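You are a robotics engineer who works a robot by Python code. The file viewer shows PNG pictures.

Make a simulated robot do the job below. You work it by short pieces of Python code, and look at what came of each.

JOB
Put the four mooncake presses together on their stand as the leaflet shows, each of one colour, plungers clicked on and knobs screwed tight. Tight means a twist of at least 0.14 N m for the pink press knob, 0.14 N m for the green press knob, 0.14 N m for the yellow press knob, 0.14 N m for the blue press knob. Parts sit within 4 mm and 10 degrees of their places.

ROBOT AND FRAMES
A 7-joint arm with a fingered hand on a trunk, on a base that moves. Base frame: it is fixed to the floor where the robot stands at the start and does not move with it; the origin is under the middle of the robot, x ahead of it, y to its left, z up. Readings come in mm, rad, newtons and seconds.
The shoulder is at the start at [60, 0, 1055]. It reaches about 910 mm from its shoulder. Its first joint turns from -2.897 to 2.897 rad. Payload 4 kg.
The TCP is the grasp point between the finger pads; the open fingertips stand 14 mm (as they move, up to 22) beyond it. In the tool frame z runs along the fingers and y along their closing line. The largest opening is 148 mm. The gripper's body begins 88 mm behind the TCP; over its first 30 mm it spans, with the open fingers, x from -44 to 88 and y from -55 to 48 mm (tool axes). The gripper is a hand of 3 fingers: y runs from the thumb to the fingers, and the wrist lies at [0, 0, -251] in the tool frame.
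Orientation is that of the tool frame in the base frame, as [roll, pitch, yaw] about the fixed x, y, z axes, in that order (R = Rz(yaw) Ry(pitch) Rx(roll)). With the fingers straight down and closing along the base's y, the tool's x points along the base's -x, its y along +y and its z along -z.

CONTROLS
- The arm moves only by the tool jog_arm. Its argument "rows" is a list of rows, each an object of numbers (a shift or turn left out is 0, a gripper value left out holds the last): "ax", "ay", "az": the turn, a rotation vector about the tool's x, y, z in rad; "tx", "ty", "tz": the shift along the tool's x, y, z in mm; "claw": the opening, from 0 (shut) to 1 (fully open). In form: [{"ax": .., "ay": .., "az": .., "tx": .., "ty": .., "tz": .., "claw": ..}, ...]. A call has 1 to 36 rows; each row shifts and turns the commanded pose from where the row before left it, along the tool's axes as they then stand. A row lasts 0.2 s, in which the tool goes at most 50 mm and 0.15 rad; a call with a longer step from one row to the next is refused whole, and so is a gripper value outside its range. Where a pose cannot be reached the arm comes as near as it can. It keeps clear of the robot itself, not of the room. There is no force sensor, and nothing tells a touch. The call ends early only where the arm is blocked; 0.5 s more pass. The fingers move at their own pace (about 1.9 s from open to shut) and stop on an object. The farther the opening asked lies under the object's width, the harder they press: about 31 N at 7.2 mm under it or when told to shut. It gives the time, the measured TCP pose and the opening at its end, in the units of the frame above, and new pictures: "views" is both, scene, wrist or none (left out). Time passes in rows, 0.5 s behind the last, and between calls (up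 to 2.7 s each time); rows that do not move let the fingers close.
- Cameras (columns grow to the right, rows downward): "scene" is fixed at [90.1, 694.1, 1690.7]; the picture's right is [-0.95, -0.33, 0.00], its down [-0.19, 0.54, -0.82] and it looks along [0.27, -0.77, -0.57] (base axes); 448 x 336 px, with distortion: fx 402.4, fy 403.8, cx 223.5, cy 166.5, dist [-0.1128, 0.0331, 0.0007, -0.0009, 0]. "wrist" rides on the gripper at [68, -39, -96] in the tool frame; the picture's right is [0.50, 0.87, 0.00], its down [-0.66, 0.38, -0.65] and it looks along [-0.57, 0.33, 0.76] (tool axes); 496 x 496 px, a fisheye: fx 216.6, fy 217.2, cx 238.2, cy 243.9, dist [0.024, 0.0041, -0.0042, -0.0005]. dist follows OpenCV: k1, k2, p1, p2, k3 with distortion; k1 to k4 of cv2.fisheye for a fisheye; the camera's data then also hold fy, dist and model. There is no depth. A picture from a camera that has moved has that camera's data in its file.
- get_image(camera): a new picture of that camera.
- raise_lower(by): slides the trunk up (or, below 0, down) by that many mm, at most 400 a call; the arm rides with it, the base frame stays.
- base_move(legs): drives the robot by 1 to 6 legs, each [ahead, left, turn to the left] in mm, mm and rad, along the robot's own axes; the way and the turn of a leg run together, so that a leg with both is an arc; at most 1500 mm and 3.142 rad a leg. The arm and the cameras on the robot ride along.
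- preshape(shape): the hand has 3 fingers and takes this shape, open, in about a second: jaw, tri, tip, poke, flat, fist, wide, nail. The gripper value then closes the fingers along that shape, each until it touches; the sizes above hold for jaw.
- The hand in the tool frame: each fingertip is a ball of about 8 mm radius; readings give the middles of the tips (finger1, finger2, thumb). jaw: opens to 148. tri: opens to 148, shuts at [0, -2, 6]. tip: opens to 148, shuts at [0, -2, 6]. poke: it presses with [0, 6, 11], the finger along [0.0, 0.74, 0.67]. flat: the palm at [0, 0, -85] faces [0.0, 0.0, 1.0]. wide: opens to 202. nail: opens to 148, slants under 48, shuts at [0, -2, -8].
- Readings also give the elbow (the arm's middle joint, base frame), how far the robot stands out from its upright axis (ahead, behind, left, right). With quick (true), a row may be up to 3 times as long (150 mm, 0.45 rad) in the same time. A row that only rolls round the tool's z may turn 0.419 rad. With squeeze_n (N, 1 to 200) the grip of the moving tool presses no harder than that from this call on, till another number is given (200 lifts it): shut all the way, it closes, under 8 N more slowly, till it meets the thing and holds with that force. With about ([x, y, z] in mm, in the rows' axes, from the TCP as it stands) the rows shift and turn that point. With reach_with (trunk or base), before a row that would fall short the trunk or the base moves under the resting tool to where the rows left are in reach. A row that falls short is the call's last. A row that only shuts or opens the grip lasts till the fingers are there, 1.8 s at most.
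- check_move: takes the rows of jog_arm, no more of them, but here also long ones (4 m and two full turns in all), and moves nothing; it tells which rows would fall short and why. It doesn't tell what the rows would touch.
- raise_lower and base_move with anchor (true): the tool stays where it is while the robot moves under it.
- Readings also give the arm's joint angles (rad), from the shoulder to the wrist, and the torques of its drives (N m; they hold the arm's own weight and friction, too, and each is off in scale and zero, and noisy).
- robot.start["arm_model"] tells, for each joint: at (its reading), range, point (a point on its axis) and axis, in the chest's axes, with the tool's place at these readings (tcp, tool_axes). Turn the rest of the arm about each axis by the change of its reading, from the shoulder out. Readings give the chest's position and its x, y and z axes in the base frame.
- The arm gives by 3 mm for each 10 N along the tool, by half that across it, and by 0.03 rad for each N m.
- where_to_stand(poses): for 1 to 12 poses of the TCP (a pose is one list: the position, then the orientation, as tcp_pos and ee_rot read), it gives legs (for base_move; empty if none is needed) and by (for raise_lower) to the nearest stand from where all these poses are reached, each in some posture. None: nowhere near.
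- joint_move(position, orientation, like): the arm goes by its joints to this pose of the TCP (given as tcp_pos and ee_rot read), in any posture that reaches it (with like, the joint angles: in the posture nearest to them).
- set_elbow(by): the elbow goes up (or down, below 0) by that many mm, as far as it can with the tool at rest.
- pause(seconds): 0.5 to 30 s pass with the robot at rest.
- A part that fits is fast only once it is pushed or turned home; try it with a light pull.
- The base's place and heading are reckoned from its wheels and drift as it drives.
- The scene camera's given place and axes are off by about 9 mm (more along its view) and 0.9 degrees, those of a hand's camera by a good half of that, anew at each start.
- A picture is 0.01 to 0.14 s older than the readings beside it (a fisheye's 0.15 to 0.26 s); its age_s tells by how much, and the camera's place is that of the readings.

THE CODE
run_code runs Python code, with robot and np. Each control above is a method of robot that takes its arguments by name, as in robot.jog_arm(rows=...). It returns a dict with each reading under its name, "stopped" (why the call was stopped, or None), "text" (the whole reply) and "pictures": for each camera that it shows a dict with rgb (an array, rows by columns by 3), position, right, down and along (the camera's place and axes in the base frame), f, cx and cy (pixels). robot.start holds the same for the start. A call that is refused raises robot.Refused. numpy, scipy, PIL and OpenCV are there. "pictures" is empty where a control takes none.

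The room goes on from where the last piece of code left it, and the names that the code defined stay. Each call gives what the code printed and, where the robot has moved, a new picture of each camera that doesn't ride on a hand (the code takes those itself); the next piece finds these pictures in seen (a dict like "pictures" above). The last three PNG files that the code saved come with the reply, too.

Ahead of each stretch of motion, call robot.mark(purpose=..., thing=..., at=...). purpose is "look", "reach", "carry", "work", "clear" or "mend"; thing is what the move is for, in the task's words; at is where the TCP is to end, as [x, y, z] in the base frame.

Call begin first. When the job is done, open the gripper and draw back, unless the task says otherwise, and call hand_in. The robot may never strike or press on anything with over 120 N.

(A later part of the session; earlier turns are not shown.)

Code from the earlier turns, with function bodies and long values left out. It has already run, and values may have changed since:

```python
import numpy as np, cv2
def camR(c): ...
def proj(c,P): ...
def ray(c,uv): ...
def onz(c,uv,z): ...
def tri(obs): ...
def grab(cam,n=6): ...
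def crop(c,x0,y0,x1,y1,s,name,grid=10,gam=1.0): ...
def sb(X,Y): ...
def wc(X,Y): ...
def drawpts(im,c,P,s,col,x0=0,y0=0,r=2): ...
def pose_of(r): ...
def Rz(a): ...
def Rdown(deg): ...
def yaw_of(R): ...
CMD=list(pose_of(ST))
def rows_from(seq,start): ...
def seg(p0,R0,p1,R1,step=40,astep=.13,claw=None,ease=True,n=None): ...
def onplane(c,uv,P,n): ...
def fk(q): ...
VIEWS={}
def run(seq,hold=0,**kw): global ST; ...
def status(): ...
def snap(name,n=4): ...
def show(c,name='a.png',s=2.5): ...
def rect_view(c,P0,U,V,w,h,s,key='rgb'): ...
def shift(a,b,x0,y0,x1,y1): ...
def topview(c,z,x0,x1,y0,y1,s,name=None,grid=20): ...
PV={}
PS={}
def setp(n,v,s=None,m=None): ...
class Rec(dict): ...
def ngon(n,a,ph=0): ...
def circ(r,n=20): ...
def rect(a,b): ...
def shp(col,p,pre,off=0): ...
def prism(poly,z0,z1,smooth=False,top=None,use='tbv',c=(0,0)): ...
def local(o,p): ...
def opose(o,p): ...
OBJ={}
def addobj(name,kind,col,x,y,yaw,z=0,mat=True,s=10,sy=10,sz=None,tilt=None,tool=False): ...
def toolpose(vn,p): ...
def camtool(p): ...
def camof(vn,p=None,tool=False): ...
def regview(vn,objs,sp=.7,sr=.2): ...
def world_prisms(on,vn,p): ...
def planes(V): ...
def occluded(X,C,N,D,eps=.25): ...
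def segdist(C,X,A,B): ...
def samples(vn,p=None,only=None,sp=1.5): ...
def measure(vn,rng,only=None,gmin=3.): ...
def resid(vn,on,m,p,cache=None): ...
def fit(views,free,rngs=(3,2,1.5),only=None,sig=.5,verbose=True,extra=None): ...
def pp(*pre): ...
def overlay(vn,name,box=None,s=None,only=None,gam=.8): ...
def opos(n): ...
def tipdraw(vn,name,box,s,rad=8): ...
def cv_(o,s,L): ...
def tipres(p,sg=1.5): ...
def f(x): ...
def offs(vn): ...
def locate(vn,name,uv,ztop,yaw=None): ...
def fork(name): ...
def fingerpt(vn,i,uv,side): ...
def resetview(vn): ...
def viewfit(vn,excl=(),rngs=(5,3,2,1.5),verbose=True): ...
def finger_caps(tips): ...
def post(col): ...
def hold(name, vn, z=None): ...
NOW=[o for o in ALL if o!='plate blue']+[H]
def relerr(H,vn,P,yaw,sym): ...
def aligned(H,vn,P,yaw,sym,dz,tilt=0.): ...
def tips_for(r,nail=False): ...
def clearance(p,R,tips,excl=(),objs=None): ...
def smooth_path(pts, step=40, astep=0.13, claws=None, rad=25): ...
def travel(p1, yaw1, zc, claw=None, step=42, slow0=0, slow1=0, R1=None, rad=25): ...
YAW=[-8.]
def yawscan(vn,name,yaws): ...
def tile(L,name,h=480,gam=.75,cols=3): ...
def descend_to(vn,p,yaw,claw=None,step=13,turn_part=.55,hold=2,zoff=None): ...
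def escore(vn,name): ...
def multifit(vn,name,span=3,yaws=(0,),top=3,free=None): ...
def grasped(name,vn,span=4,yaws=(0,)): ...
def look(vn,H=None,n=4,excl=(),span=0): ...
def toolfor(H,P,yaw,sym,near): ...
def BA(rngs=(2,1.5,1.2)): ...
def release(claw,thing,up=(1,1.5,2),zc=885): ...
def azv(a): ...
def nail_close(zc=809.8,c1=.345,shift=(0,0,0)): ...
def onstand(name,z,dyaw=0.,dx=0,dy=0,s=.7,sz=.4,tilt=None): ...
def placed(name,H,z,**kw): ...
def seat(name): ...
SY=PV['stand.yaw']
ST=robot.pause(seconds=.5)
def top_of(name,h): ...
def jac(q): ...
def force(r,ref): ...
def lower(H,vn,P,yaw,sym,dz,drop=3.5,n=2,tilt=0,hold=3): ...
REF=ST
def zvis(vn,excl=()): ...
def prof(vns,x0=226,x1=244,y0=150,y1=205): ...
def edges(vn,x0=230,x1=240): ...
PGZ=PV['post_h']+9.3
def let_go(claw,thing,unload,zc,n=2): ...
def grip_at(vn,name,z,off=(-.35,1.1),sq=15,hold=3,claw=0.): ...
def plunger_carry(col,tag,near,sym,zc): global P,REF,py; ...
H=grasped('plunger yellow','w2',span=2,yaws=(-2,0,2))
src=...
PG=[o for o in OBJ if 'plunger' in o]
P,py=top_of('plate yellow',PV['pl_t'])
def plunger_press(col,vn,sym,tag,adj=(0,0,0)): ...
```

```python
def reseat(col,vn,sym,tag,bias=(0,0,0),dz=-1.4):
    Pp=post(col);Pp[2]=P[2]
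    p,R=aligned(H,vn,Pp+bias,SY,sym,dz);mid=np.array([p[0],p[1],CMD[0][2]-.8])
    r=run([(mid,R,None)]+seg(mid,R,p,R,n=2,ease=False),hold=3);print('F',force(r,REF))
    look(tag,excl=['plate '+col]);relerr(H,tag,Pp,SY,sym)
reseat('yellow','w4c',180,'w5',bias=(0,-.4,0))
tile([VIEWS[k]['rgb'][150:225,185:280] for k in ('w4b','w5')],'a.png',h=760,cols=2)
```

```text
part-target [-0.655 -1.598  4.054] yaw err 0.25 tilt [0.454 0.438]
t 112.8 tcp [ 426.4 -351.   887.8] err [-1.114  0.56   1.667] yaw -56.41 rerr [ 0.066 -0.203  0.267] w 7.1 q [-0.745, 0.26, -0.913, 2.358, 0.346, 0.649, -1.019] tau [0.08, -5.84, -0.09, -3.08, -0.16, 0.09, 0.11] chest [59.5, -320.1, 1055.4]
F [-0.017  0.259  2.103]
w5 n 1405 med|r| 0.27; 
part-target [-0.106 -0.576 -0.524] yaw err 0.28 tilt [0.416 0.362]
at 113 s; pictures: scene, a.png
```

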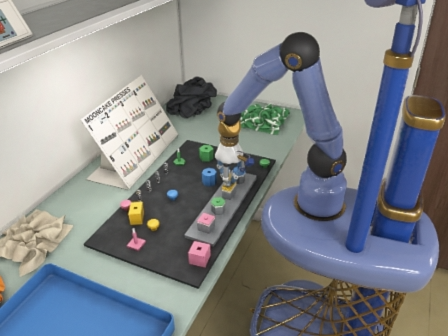

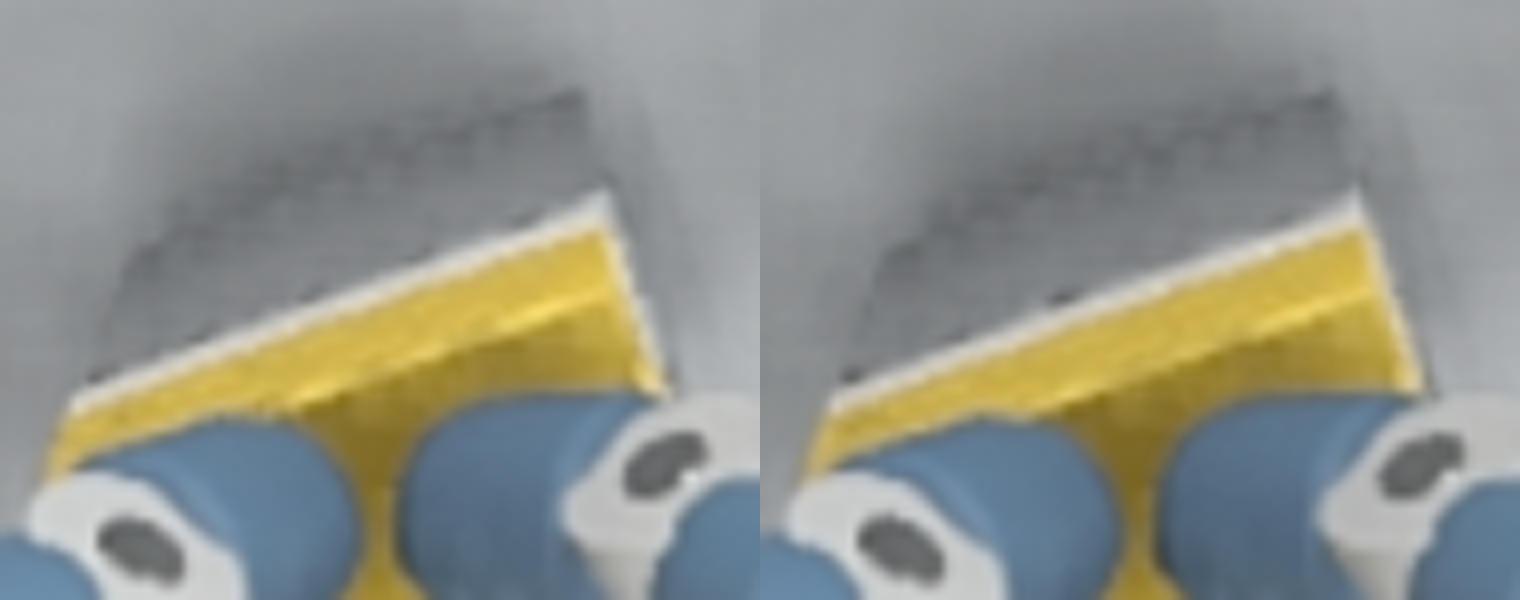

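```python
def pathcheck(seq,r,excl=(),held=None,skip=(0,0)):
    best=(1e9,)
    for i,(p,R,c) in enumerate(seq):
        if i<skip[0] or i>=len(seq)-skip[1]: continue
        c_=clearance(p,R,tips_for(r),excl)
        if c_ and c_[0][0]<best[0]: best=(c_[0][0],c_[0][1],i)
        if held:
            rad,zb=held
            for on in NOW:
                if on in excl or on=='mat' or OBJ[on]['tool']: continue
                for q in world_prisms(on,None,PV):
                    V=q['V'];n=len(V)//2;dh=-cv2.pointPolygonTest(V[:n,:2].astype(np.float32),(float(p[0]),float(p[1])),True)-rad;dv=p[2]+zb-V[:,2].max()
                    d=np.hypot(max(dh,0),max(dv,0))
                    if d<best[0]: best=(round(float(d),1),'held-'+on,i)
    print('min clearance',best,'of',len(seq));return best[0]
let_go(.19,'yellow plunger',.6,955,n=1)
placed('plunger yellow',H,PGZ-.5,dx=-.1,dy=-.3)
t=opos('plunger green');print(t,PV['plunger green.yaw'])
robot.mark(purpose='reach',thing='green plunger',at=[t[0],t[1],835])
seq=travel([t[0]+1,t[1]-2.2,834.5],-50,958,claw=.17,rad=14);pathcheck(seq,20,['plunger green','plunger yellow'])
r=run(seq,hold=3);print(r['fingertips'])
look('e1',excl=['plunger green']);fit(['e1'],['plunger green.'],rngs=(2,1.5,1.2),only=['plunger green']);print(toolpose('e1',PV)[0],opos('plunger green'))
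grip_at('e1','plunger green',834.6)
H=grasped('plunger green','e2',span=2,yaws=(-2,0,2));overlay('e2','c.png')
```

```text
t 114.5 tcp [ 426.4 -351.   888.1] err [-1.114  0.56   1.367] yaw -56.41 rerr [ 0.225 -0.029  0.266] w 30.3 q [-0.744, 0.26, -0.913, 2.358, 0.346, 0.651, -1.019] tau [0.14, -5.97, 0.13, -3.15, -0.08, 0.18, 0.06] chest [59.6, -320.2, 1055.4]
[ 682.158 -495.469  807.169] -5.4720253682925355
min clearance (24.6, 'plate yellow', 0) of 13
t 117.7 tcp [ 683.7 -499.5  836.1] err [ 0.542 -1.831  1.6  ] yaw -50.17 rerr [-0.11  -0.047 -0.168] w 25.5 q [-0.037, 1.054, -0.67, 1.155, 0.639, 1.133, -1.34] tau [-0.35, -17.45, -2.39, -4.1, -0.08, 0.08, 0.11] chest [59.7, -320.2, 1055.4]
[[17.8, 10.4, 6.8], [-17.7, 10.1, 5.8], [-0.3, -21.0, 6.4]]
e1 n 450 med|r| 0.11; 
e1 n 177 med|r| 0.12; 
[ 683.391 -500.265  835.298] [ 681.991 -495.198  807.169]
corr [-2.02   4.094 -0.698]
t 119.5 tcp [ 680.9 -494.8  833.7] err [-0.238 -1.225 -0.102] yaw -50.17 rerr [-0.11  -0.047 -0.168] w 7.5 q [-0.049, 1.044, -0.668, 1.182, 0.639, 1.119, -1.34] tau [0.0, -17.38, -2.29, -3.88, -0.17, 0.12, 0.1] chest [59.7, -320.2, 1055.4]
[[7.1, 4.2, 5.3], [-10.7, 5.2, 5.1], [0.5, -9.7, 5.4]]
e2 n 455 med|r| 0.10; 
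scores [0.38, 0.38, 0.38] plunger green.x=681.93(0.05) plunger green.y=-495.58(0.06) plunger green.yaw=-5.15(0.44) plunger green.z=0.00(0.00)
H plunger green.x=0.68(0.00) H plunger green.y=0.40(0.00) H plunger green.yaw=45.06(0.00) H plunger green.z=-26.99(0.00) H plunger green.rx=0.00(0.00) H plunger green.ry=0.00(0.00)
at 120 s; pictures: scene, c.png
```

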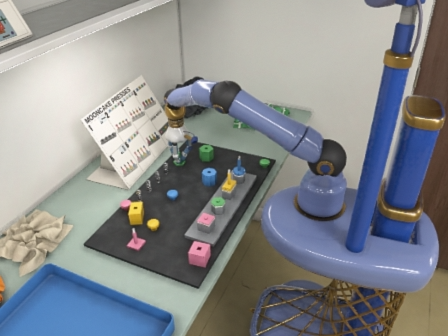

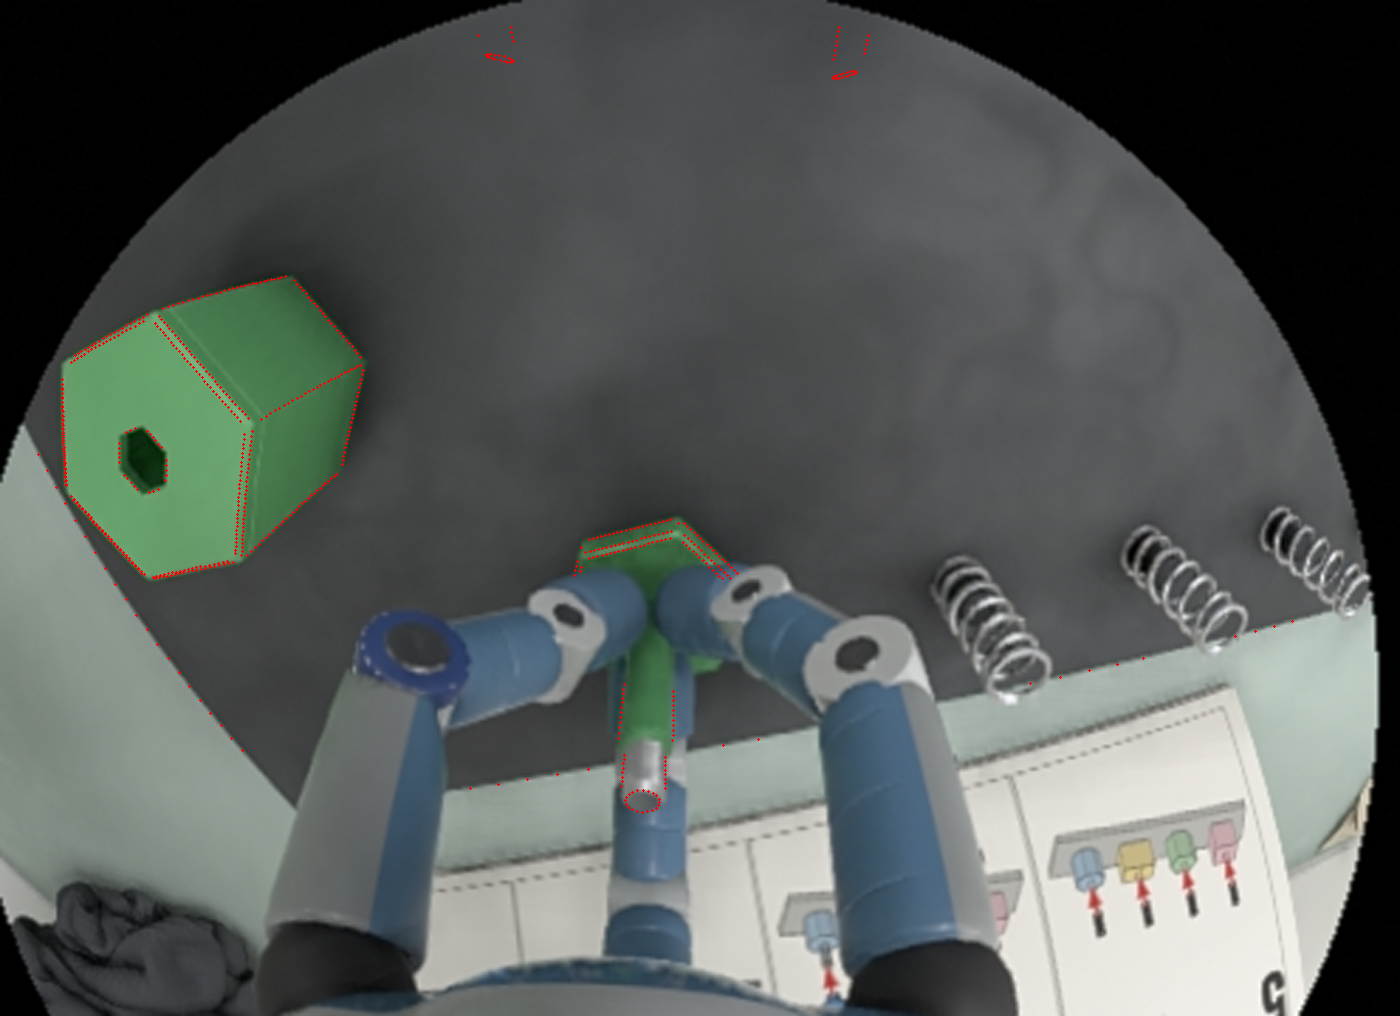

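```python
src=open('fitlib.py').read()
src=src.replace("ok&=np.hypot(uv[:,0]-238.2,uv[:,1]-243.9)<243","ok&=(np.hypot(uv[:,0]-238.2,uv[:,1]-243.9)<243)&((X-C)@c['along']>.3*np.linalg.norm(X-C,axis=1))")
open('fitlib.py','w').write(src);exec(src)
setp(H+'.x',-.3,.6);setp(H+'.y',1.,.6);setp(H+'.z',-27.2,.3)
def plunger_carry(col,tag,near,sym,zc):
    global REF,P,py
    robot.mark(purpose='carry',thing=col+' plunger',at=list(post(col)+[0,0,37]))
    P,py=top_of('plate '+col,PV['pl_t']);P[2]=PV['mat_z']+PGZ
    p,y=toolfor(H,P+[0,0,11],(py+SY)/2,sym,near);print(p,y)
    seq=travel(p-[-.5,.8,.3],y,zc,rad=16,slow0=1)
    if pathcheck(seq,12,['plate '+col],held=(30,-28),skip=(3,2))<6: return
    r=run(seq,hold=3);REF=r
    PS[H+'.z']=.3;look(tag,H,excl=['plate '+col],span=1);seat('plate '+col);relerr(H,tag,P,py,sym);overlay(tag,'a.png');overlay(tag,'b.png',(160,130,310,300))
plunger_carry('green','e3',-50,60,922)
```

```text
[ 433.772 -259.549  897.848] -49.959734478004954
min clearance (28.3, 'plunger yellow', 9) of 13
t 122.8 tcp [ 435.8 -259.5  898.4] err [1.528 0.849 0.852] yaw -50.17 rerr [-0.11  -0.048 -0.208] w 7.6 q [-1.026, 0.269, -0.911, 2.304, 0.332, 0.696, -0.822] tau [0.41, -6.69, -0.17, -4.25, -0.07, 0.2, 0.06] chest [59.7, -320.1, 1055.3]
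e3 n 1620 med|r| 0.25; 
scores [0.43, 0.44, 0.68] H plunger green.x=0.70(0.16) H plunger green.y=0.40(0.17) H plunger green.yaw=44.59(0.69) H plunger green.z=-27.15(0.29) H plunger green.rx=-0.47(0.27) H plunger green.ry=0.96(0.32)
plate green on post: dx -0.58 dy 0.66 z-post 0.54 yaw 0.01 sd [np.float64(0.1), np.float64(0.09), np.float64(0.13), np.float64(0.29)]
part-target [ 1.58  -1.72   9.729] yaw err -0.76 tilt [0.353 0.782]
at 123 s; pictures: scene, a.png, b.png
```

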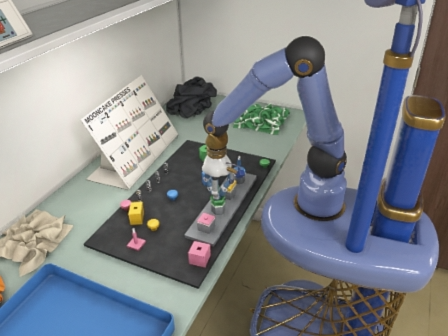

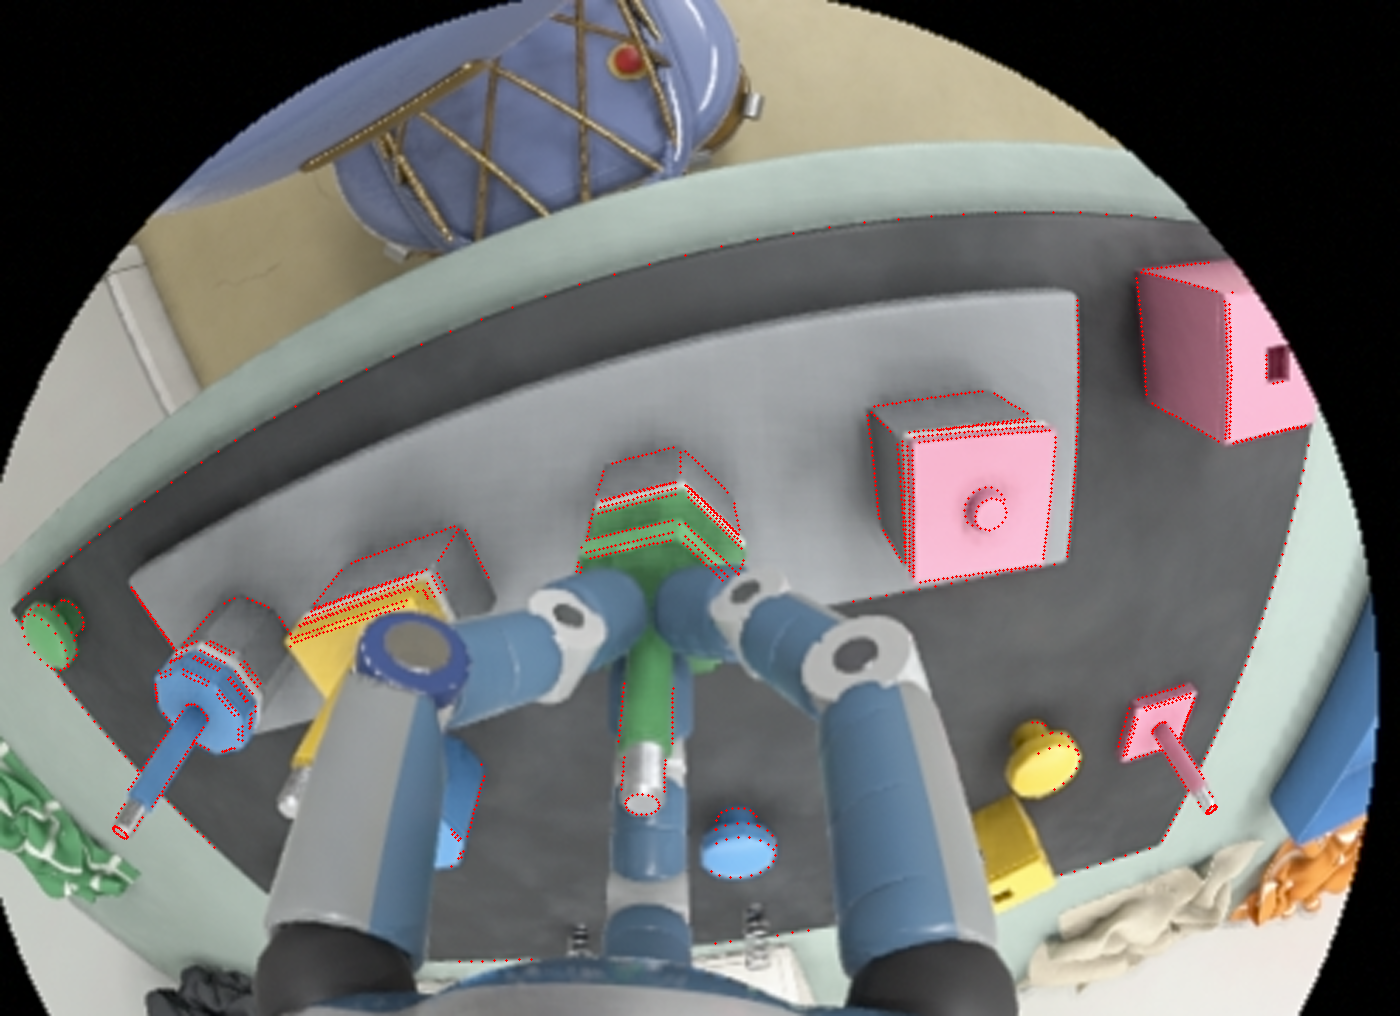

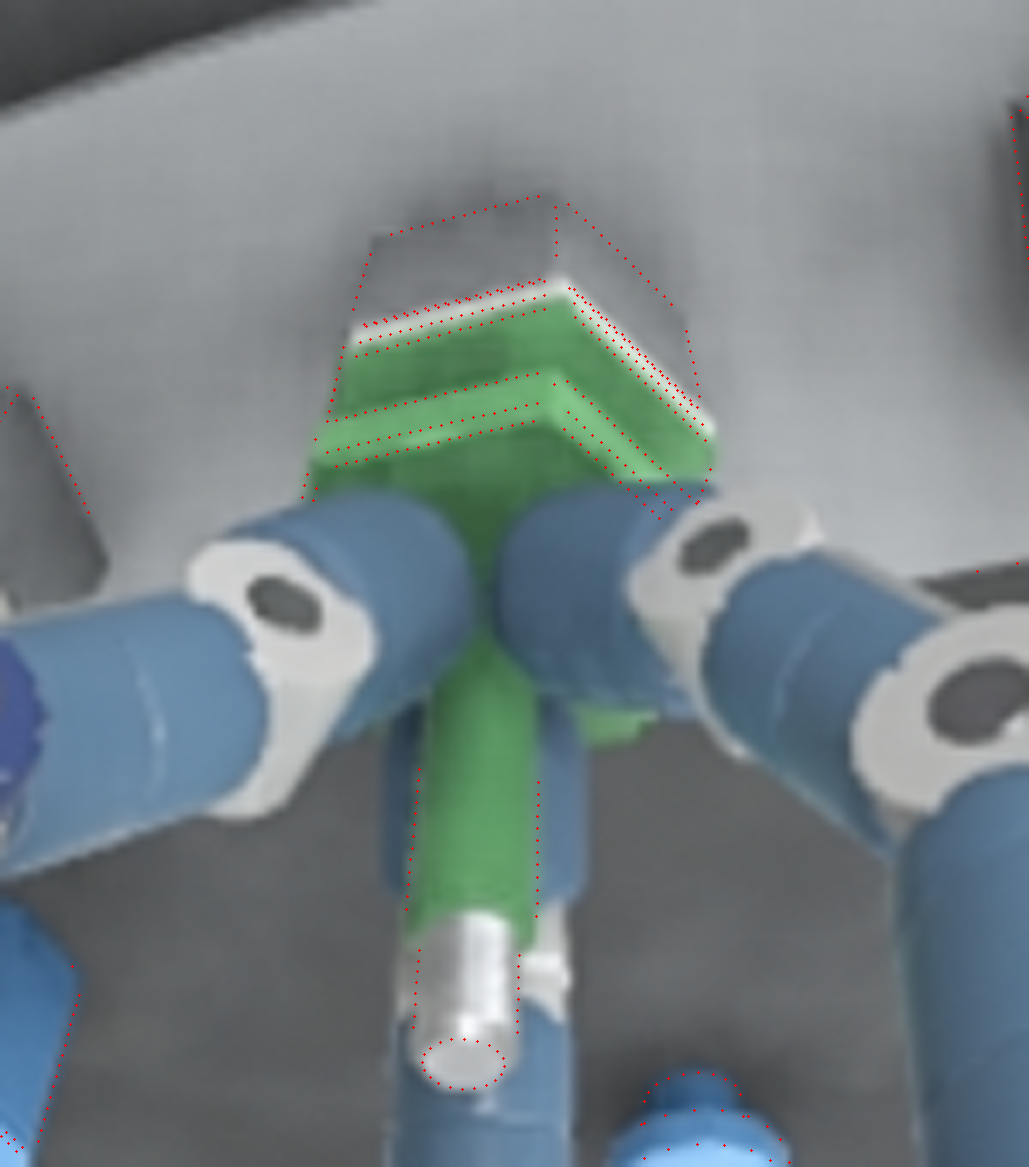

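```python
def plunger_press(col,vn,sym,tag,adj=(0,0,0),lift=1.9):
    yaw=(py+SY)/2
    p,R=aligned(H,vn,P+adj,yaw,sym,0);mid=np.array([p[0],p[1],CMD[0][2]-3.5])
    r=run([(mid,R,None)]+seg(mid,R,p,R,n=3,ease=False),hold=2);F=force(r,REF);print('F',F)
    look(tag+'a',excl=['plate '+col],n=2);e,dy,_=relerr(H,tag+'a',P,py,sym)
    if e[2]>2.2 or np.hypot(e[0],e[1])>1.6: print('NOT ON STUD');return False
    robot.mark(purpose='work',thing=col+' plunger',at=list(p))
    p=p-[.6*e[0],.6*e[1],0]
    r=run([(p-[0,0,u],R,None) for u in (2.5,5.5,8)],hold=2);print('F',force(r,REF))
    look(tag+'b',excl=['plate '+col]);relerr(H,tag+'b',P,py,sym)
    r=run([(p+[0,0,u],R,None) for u in (-4,-.5,lift)],hold=3);print('F',force(r,REF))
    look(tag+'c',excl=['plate '+col]);relerr(H,tag+'c',P,py,sym)
    tile([VIEWS[tag+k]['rgb'][150:225,185:280] for k in 'bc'],'a.png',h=760,cols=2)
    for k in 'abc': print(k,VIEWS[tag+k]['f32'][170:198,228:231,2 if col in('yellow','green') else 1].mean(1).round())
    return True
plunger_press('green','e3',60,'e4')
```

```text
part-target [ 1.58  -1.72   9.729] yaw err -0.76 tilt [0.353 0.782]
t 124.2 tcp [ 432.7 -258.8  889.4] err [ 0.012 -0.159  1.581] yaw -49.31 rerr [-0.021 -0.063 -0.107] w 7.6 q [-1.009, 0.281, -0.887, 2.325, 0.354, 0.667, -0.855] tau [0.43, -5.96, 0.32, -3.32, -0.06, 0.38, 0.08] chest [59.7, -320.2, 1055.4]
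F [ 0.665 -0.227  3.147]
e4a n 1546 med|r| 0.22; 
part-target [-1.677 -0.496  0.972] yaw err 0.24 tilt [0.392 0.759]
NOT ON STUD
at 124 s; pictures: scene
```

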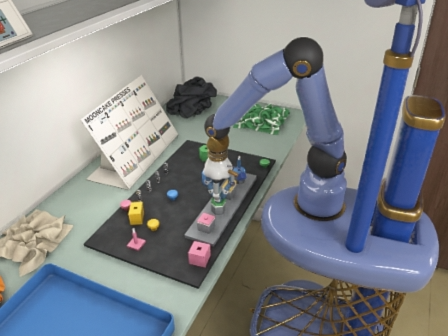

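```python
def press_pull(col,p,R,sym,tag,lift=1.9):
    robot.mark(purpose='work',thing=col+' plunger',at=list(p))
    r=run([(p-[0,0,u],R,None) for u in (0,2.5,5.5,8)],hold=2);print('F',force(r,REF))
    look(tag+'b',excl=['plate '+col]);relerr(H,tag+'b',P,py,sym)
    r=run([(p+[0,0,u],R,None) for u in (-4,-.5,lift)],hold=3);print('F',force(r,REF))
    look(tag+'c',excl=['plate '+col]);relerr(H,tag+'c',P,py,sym)
    tile([VIEWS[tag+k]['rgb'][150:225,185:280] for k in 'bc'],'a.png',h=760,cols=2)
    for k in 'abc': print(k,VIEWS[tag+k]['f32'][170:198,228:231,2 if col in('yellow','green') else 1].mean(1).round())
press_pull('green',CMD[0]+[1.6,.3,0],CMD[1],60,'e4')
```

```text
t 125.5 tcp [ 432.9 -258.1  887.3] err [-1.388  0.241  7.481] yaw -49.31 rerr [ 0.054 -0.15  -0.107] w 8.2 q [-1.018, 0.302, -0.902, 2.32, 0.387, 0.667, -0.887] tau [-0.19, -2.69, 0.94, 0.16, -0.16, -0.04, 0.11] chest [57.7, -321.1, 1054.6]
F [-0.594  0.137 20.575]
e4b n 1562 med|r| 0.21; 
part-target [-0.244 -0.359 -0.487] yaw err 0.18 tilt [0.437 0.668]
t 126.8 tcp [ 433.4 -258.3  889.8] err [-0.888  0.041  0.081] yaw -49.31 rerr [-0.021 -0.063 -0.107] w 8.1 q [-1.031, 0.288, -0.911, 2.318, 0.365, 0.677, -0.866] tau [-0.06, -6.4, -0.38, -3.69, -0.11, 0.14, 0.11] chest [60.4, -320.6, 1054.9]
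F [-0.062  0.094  2.021]
e4c n 1524 med|r| 0.22; 
part-target [-0.644  0.232  2.798] yaw err 0.18 tilt [0.372 0.819]
a [ 92.  94.  96.  99. 103. 104. 104. 105. 105. 107. 111. 137. 170. 174. 135.  95.  88.  86.  88.  94.  92.  92.  92.  80.  65.  62.  63.  62.]
b [ 95.  98. 100. 103. 107. 108. 109. 110. 110. 113. 124. 158. 181. 168. 126.  94.  94.  90.  89.  95.  93.  91.  89.  77.  63.  62.  63.  62.]
c [ 95.  99. 103. 105. 107. 106. 108. 108. 112. 118. 133. 173. 185. 154. 114.  92.  91.  91.  93.  96.  91.  88.  83.  64.  63.  65.  66.  64.]
at 127 s; pictures: scene, a.png
```

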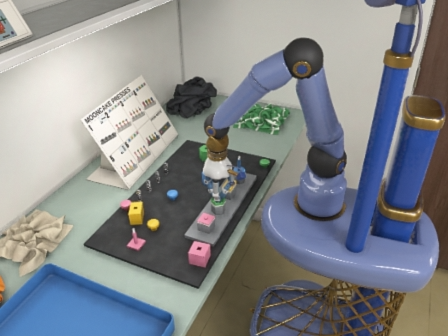

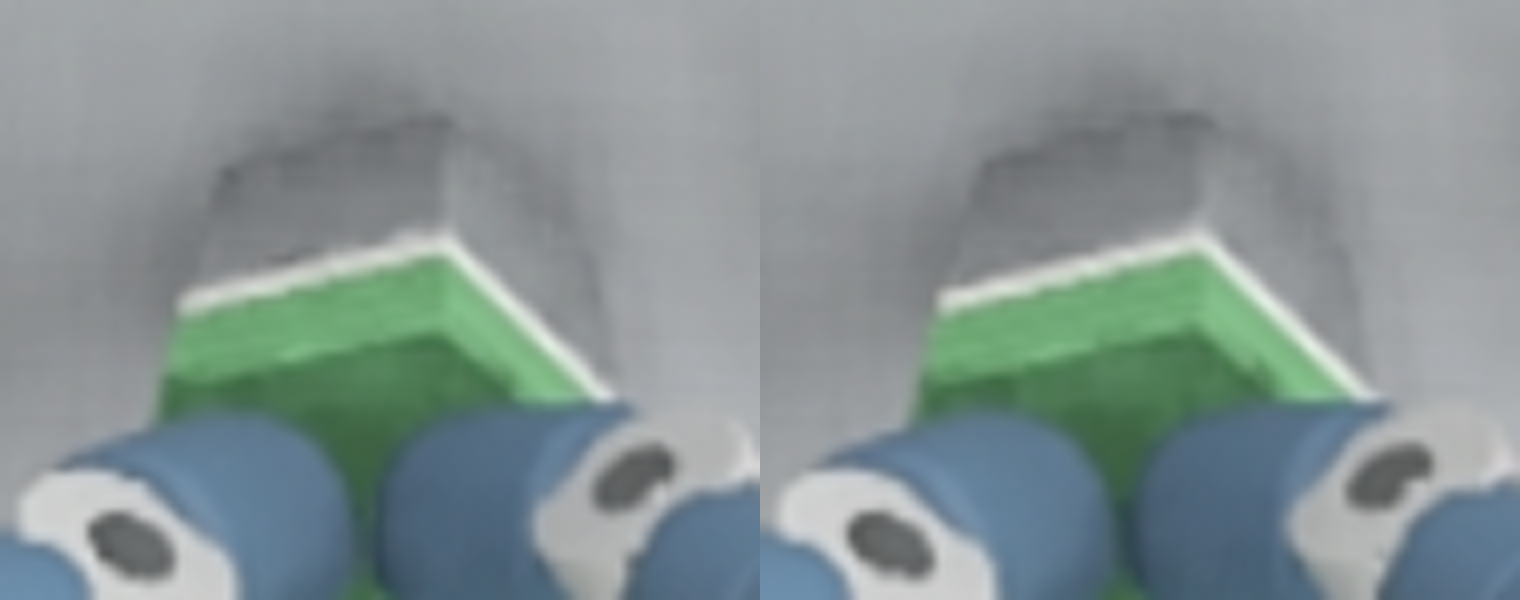

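```python
reseat('green','e4c',60,'e5',dz=-1.)
e,dy,_=relerr(H,'e5',np.r_[post('green')[:2],P[2]],SY,60)
if e[2]<.8:
    let_go(.19,'green plunger',.6,955,n=1)
    placed('plunger green',H,PGZ-.3)
    t=opos('plunger pink');print(t,PV['plunger pink.yaw'])
    robot.mark(purpose='reach',thing='pink plunger',at=[t[0],t[1],835])
    seq=travel([t[0]-.5,t[1]-1,834.5],-60,958,claw=.17,rad=14);pathcheck(seq,20,['plunger green','plunger pink','plate green'])
    r=run(seq,hold=3);print(r['fingertips'])
    look('f1',excl=['plunger pink']);fit(['f1'],['plunger pink.'],rngs=(2,1.5,1.2),only=['plunger pink']);print(toolpose('f1',PV)[0],opos('plunger pink'))
    grip_at('f1','plunger pink',834.8)
    H=grasped('plunger pink','f2',span=2,yaws=(-2,0,2));overlay('f2','c.png')
```

```text
part-target [-1.167  0.934  2.798] yaw err 0.19 tilt [0.372 0.819]
t 128.1 tcp [ 434.1 -258.6  886.9] err [-1.356  0.673  0.98 ] yaw -49.31 rerr [-0.021 -0.063  0.083] w 8.1 q [-1.014, 0.3, -0.899, 2.316, 0.38, 0.67, -0.883] tau [0.23, -6.64, -0.54, -3.77, -0.18, -0.21, 0.1] chest [60.2, -320.6, 1055.0]
F [-1.181  0.696  2.936]
e5 n 1529 med|r| 0.20; 
part-target [ 0.1   0.01 -0.13] yaw err 0.19 tilt [0.396 0.825]
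part-target [ 0.1   0.01 -0.13] yaw err 0.19 tilt [0.396 0.825]
t 129.4 tcp [ 434.4 -258.6  887.1] err [-1.056  0.673  0.58 ] yaw -49.31 rerr [-0.021 -0.063  0.083] w 30.6 q [-1.014, 0.3, -0.901, 2.316, 0.379, 0.67, -0.881] tau [-0.23, -6.79, -0.33, -3.48, -0.17, 0.19, 0.14] chest [60.4, -320.7, 1054.9]
[623.27  -45.704 807.169] -2.409190476832522
min clearance (33.7, 'stand', 0) of 13
t 133.1 tcp [622.2 -44.3 834.7] err [-0.57   2.404  0.2  ] yaw -60.19 rerr [-0.067  0.001 -0.195] w 26.3 q [-0.883, 1.012, -0.689, 1.267, 0.656, 1.086, -0.398] tau [0.27, -15.01, -2.03, -3.71, -0.08, 0.11, 0.08] chest [60.3, -320.7, 1055.3]
[[18.5, 9.6, 5.0], [-17.2, 9.6, 5.1], [0.2, -20.2, 5.8]]
f1 n 357 med|r| 0.18; 
f1 n 164 med|r| 0.18; 
[622.783 -45.686 834.467] [623.345 -45.481 807.169]
corr [-0.217 -0.647  0.333]
t 134.6 tcp [622.1 -44.4 835.3] err [-0.453  2.951  0.467] yaw -60.19 rerr [ 0.033  0.058 -0.195] w 4.6 q [-0.883, 1.007, -0.689, 1.274, 0.656, 1.084, -0.4] tau [0.82, -16.0, -2.38, -3.77, -0.33, 0.31, 0.09] chest [60.5, -320.5, 1055.3]
[[9.9, 5.4, 6.2], [-9.4, 5.6, 6.2], [-0.5, -10.2, 6.0]]
f2 n 360 med|r| 0.18; 
scores [0.32, 0.33, 0.33] plunger pink.x=623.36(0.04) plunger pink.y=-45.57(0.07) plunger pink.yaw=-2.74(0.26) plunger pink.z=0.00(0.00)
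H plunger pink.x=-0.28(0.00) H plunger pink.y=1.09(0.00) H plunger pink.yaw=57.38(0.00) H plunger pink.z=-28.72(0.00) H plunger pink.rx=0.00(0.00) H plunger pink.ry=0.00(0.00)
at 135 s; pictures: scene, c.png
```

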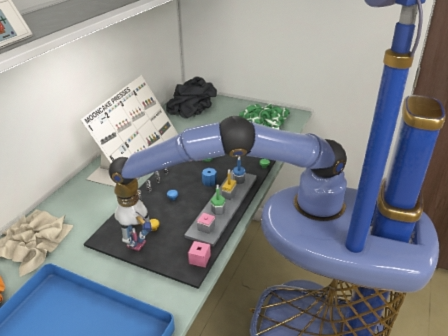

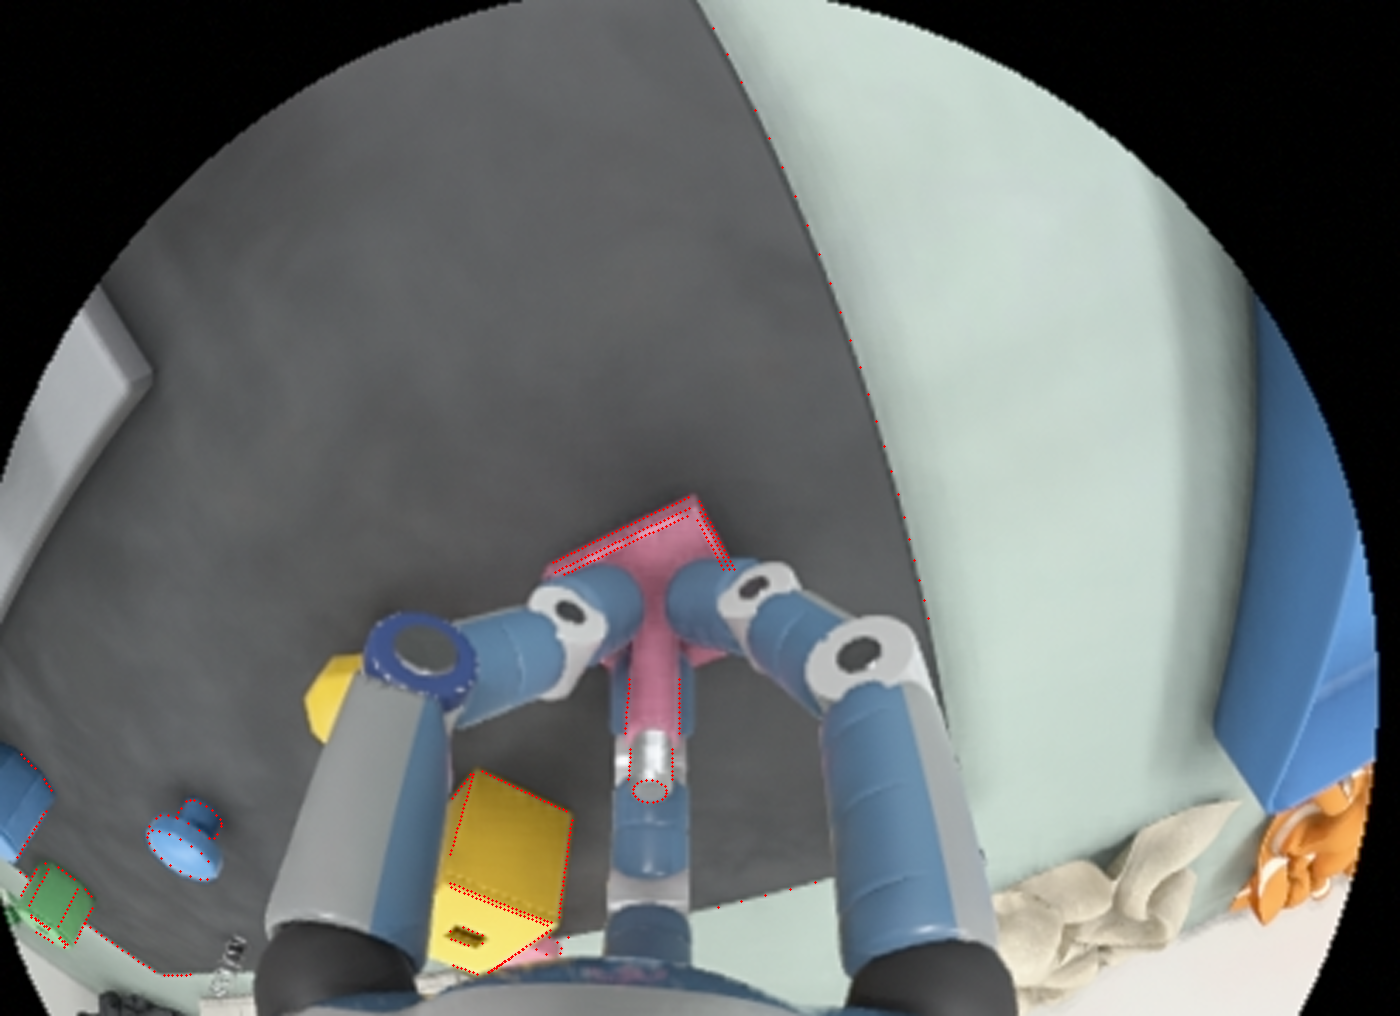

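```python
fit(['w3','e3','e5','p8'],['plate pink.'],rngs=(1.5,1.2),only=['plate pink']);seat('plate pink')
_SY=SY;SY=top_of('plate pink',0)[1]
plunger_carry('pink','f3',-62,90,912)
```

```text
w3 n 197 med|r| 0.09; e3 n 259 med|r| 0.14; e5 n 279 med|r| 0.13; p8 n 214 med|r| 0.18; 
plate pink on post: dx -0.56 dy 0.26 z-post 0.53 yaw -2.48 sd [np.float64(0.05), np.float64(0.06), np.float64(0.07), np.float64(0.17)]
[ 441.155 -170.23   899.369] -64.76142064783912
min clearance (31.2, 'held-stand', 7) of 10
t 137.3 tcp [ 439.9 -169.7  899.2] err [-1.755  1.33   0.131] yaw -64.72 rerr [-0.118 -0.018  0.04 ] w 5.5 q [-1.278, 0.394, -0.96, 2.189, 0.464, 0.775, -0.433] tau [0.2, -7.46, -0.81, -4.29, -0.16, 0.22, 0.13] chest [59.3, -321.6, 1056.0]
f3 n 929 med|r| 0.27; 
scores [0.41, 0.49, 0.54] H plunger pink.x=0.11(0.30) H plunger pink.y=1.48(0.20) H plunger pink.yaw=58.94(0.37) H plunger pink.z=-28.66(0.29) H plunger pink.rx=-1.64(0.31) H plunger pink.ry=0.89(0.43)
plate pink on post: dx -0.56 dy 0.26 z-post 0.53 yaw -2.48 sd [np.float64(0.05), np.float64(0.06), np.float64(0.07), np.float64(0.17)]
part-target [ 0.074 -0.15  11.02 ] yaw err 1.61 tilt [0.092 1.67 ]
at 137 s; pictures: scene, a.png, b.png
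```

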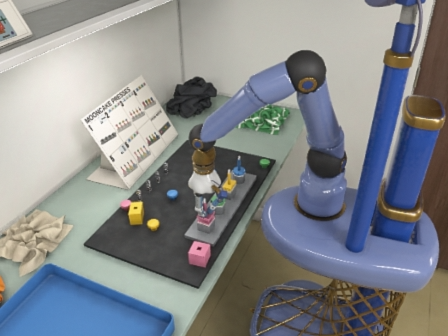

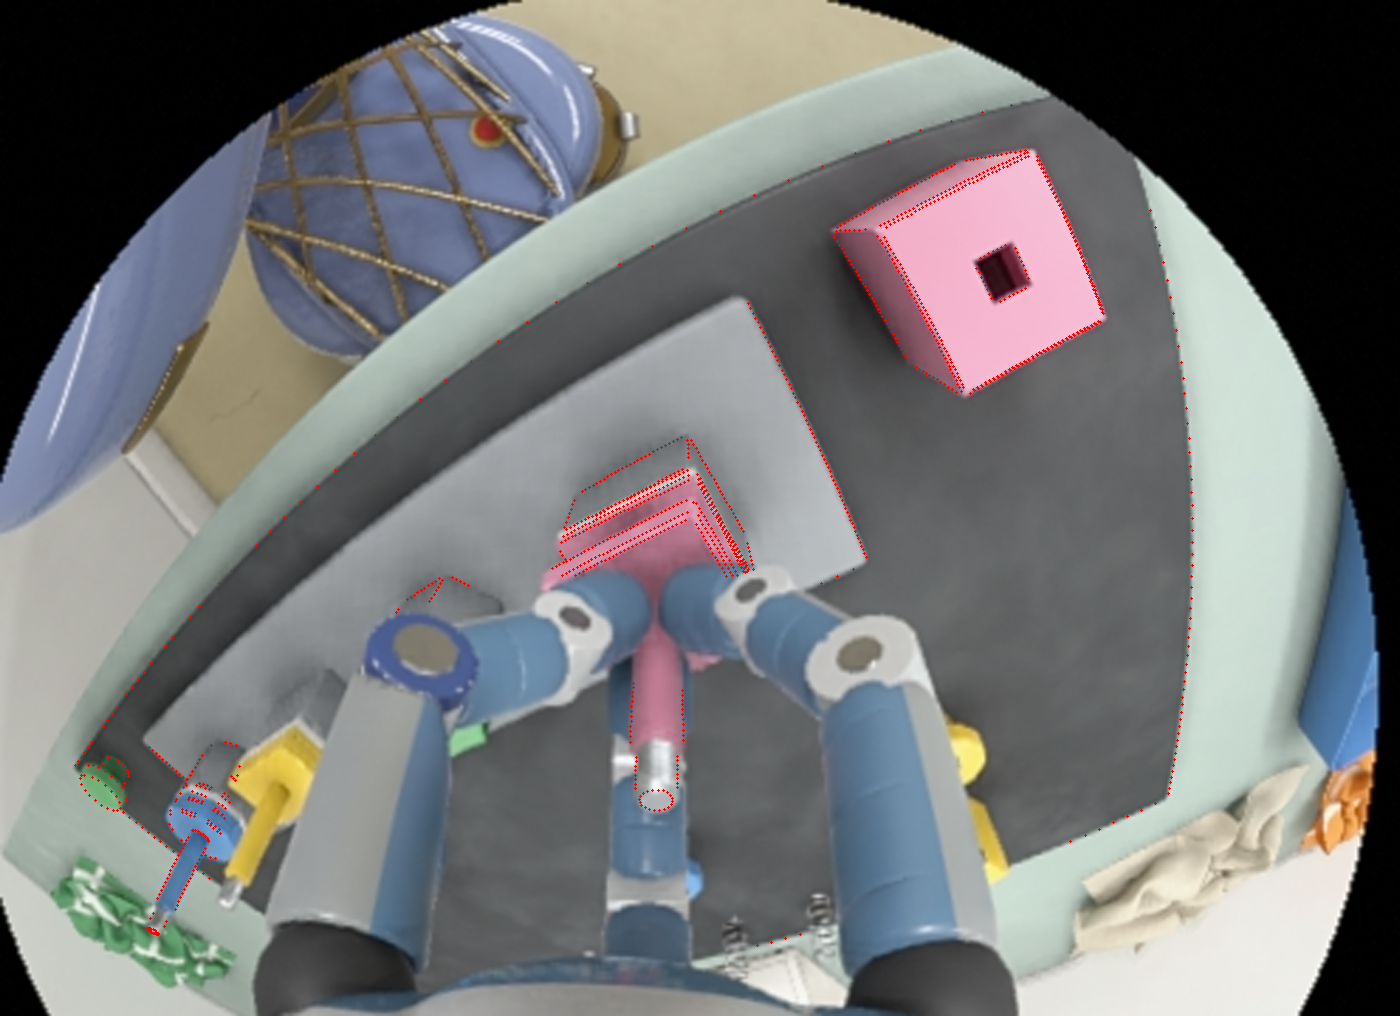

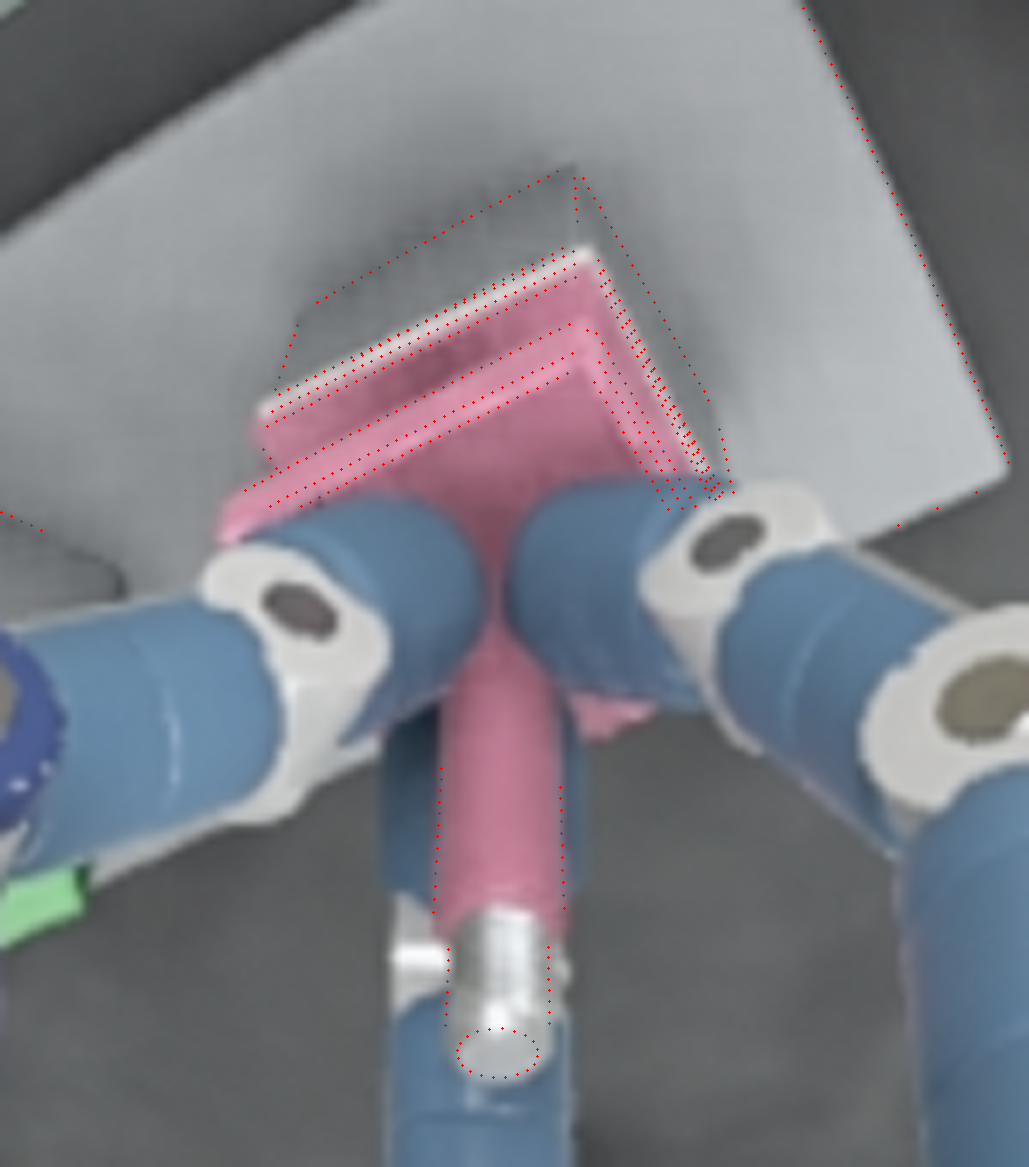

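```python
print(CMD,YAW,SY,_SY,P,py,H,PGZ)
print(ST['text'])
overlay('f3','a.png');overlay('f3','b.png',(160,130,310,300))
```

```text
[array([ 441.655, -171.03 ,  899.069]), array([[-0.426,  0.905,  0.   ],
       [ 0.905,  0.426,  0.   ],
       [ 0.   ,  0.   , -1.   ]])] [np.float64(-64.76142064783912)] -7.380000038460042 -4.904788590377403 [ 442.016 -169.51   859.648] -7.380000038460042 H plunger pink 52.47858939020145
t: 137.3
tcp_pos: [439.9, -169.7, 899.2]
ee_rot: [-3.141, 0.002, 2.012]
grip_width: 5.5
shape: jaw
fingertips: [[8.1, 4.9, 5.1], [-9.4, 5.6, 6.2], [0.8, -8.9, 5.6]]
joint angles: [-1.278, 0.394, -0.96, 2.189, 0.464, 0.775, -0.433]
joint torques: [0.2, -7.46, -0.81, -4.29, -0.16, 0.22, 0.13]
elbow: [189.1, -189.2, 1358.3]
joints allow a turn about the tool's z of: [4.014, -2.967]
trunk travel left (down, up): [-490.0, 100.0]
robot x, y, heading: [57.8, -318.2, 0.002]
stands out: [431.0, 316.0, 316.0, 309.0]
chest position: [59.3, -321.6, 1056.0]
chest axes: [[1.0, -0.0037, 0.0], [0.0037, 1.0, -0.0002], [0.0, 0.0002, 1.0]]
at 137 s; pictures: a.png, b.png
```

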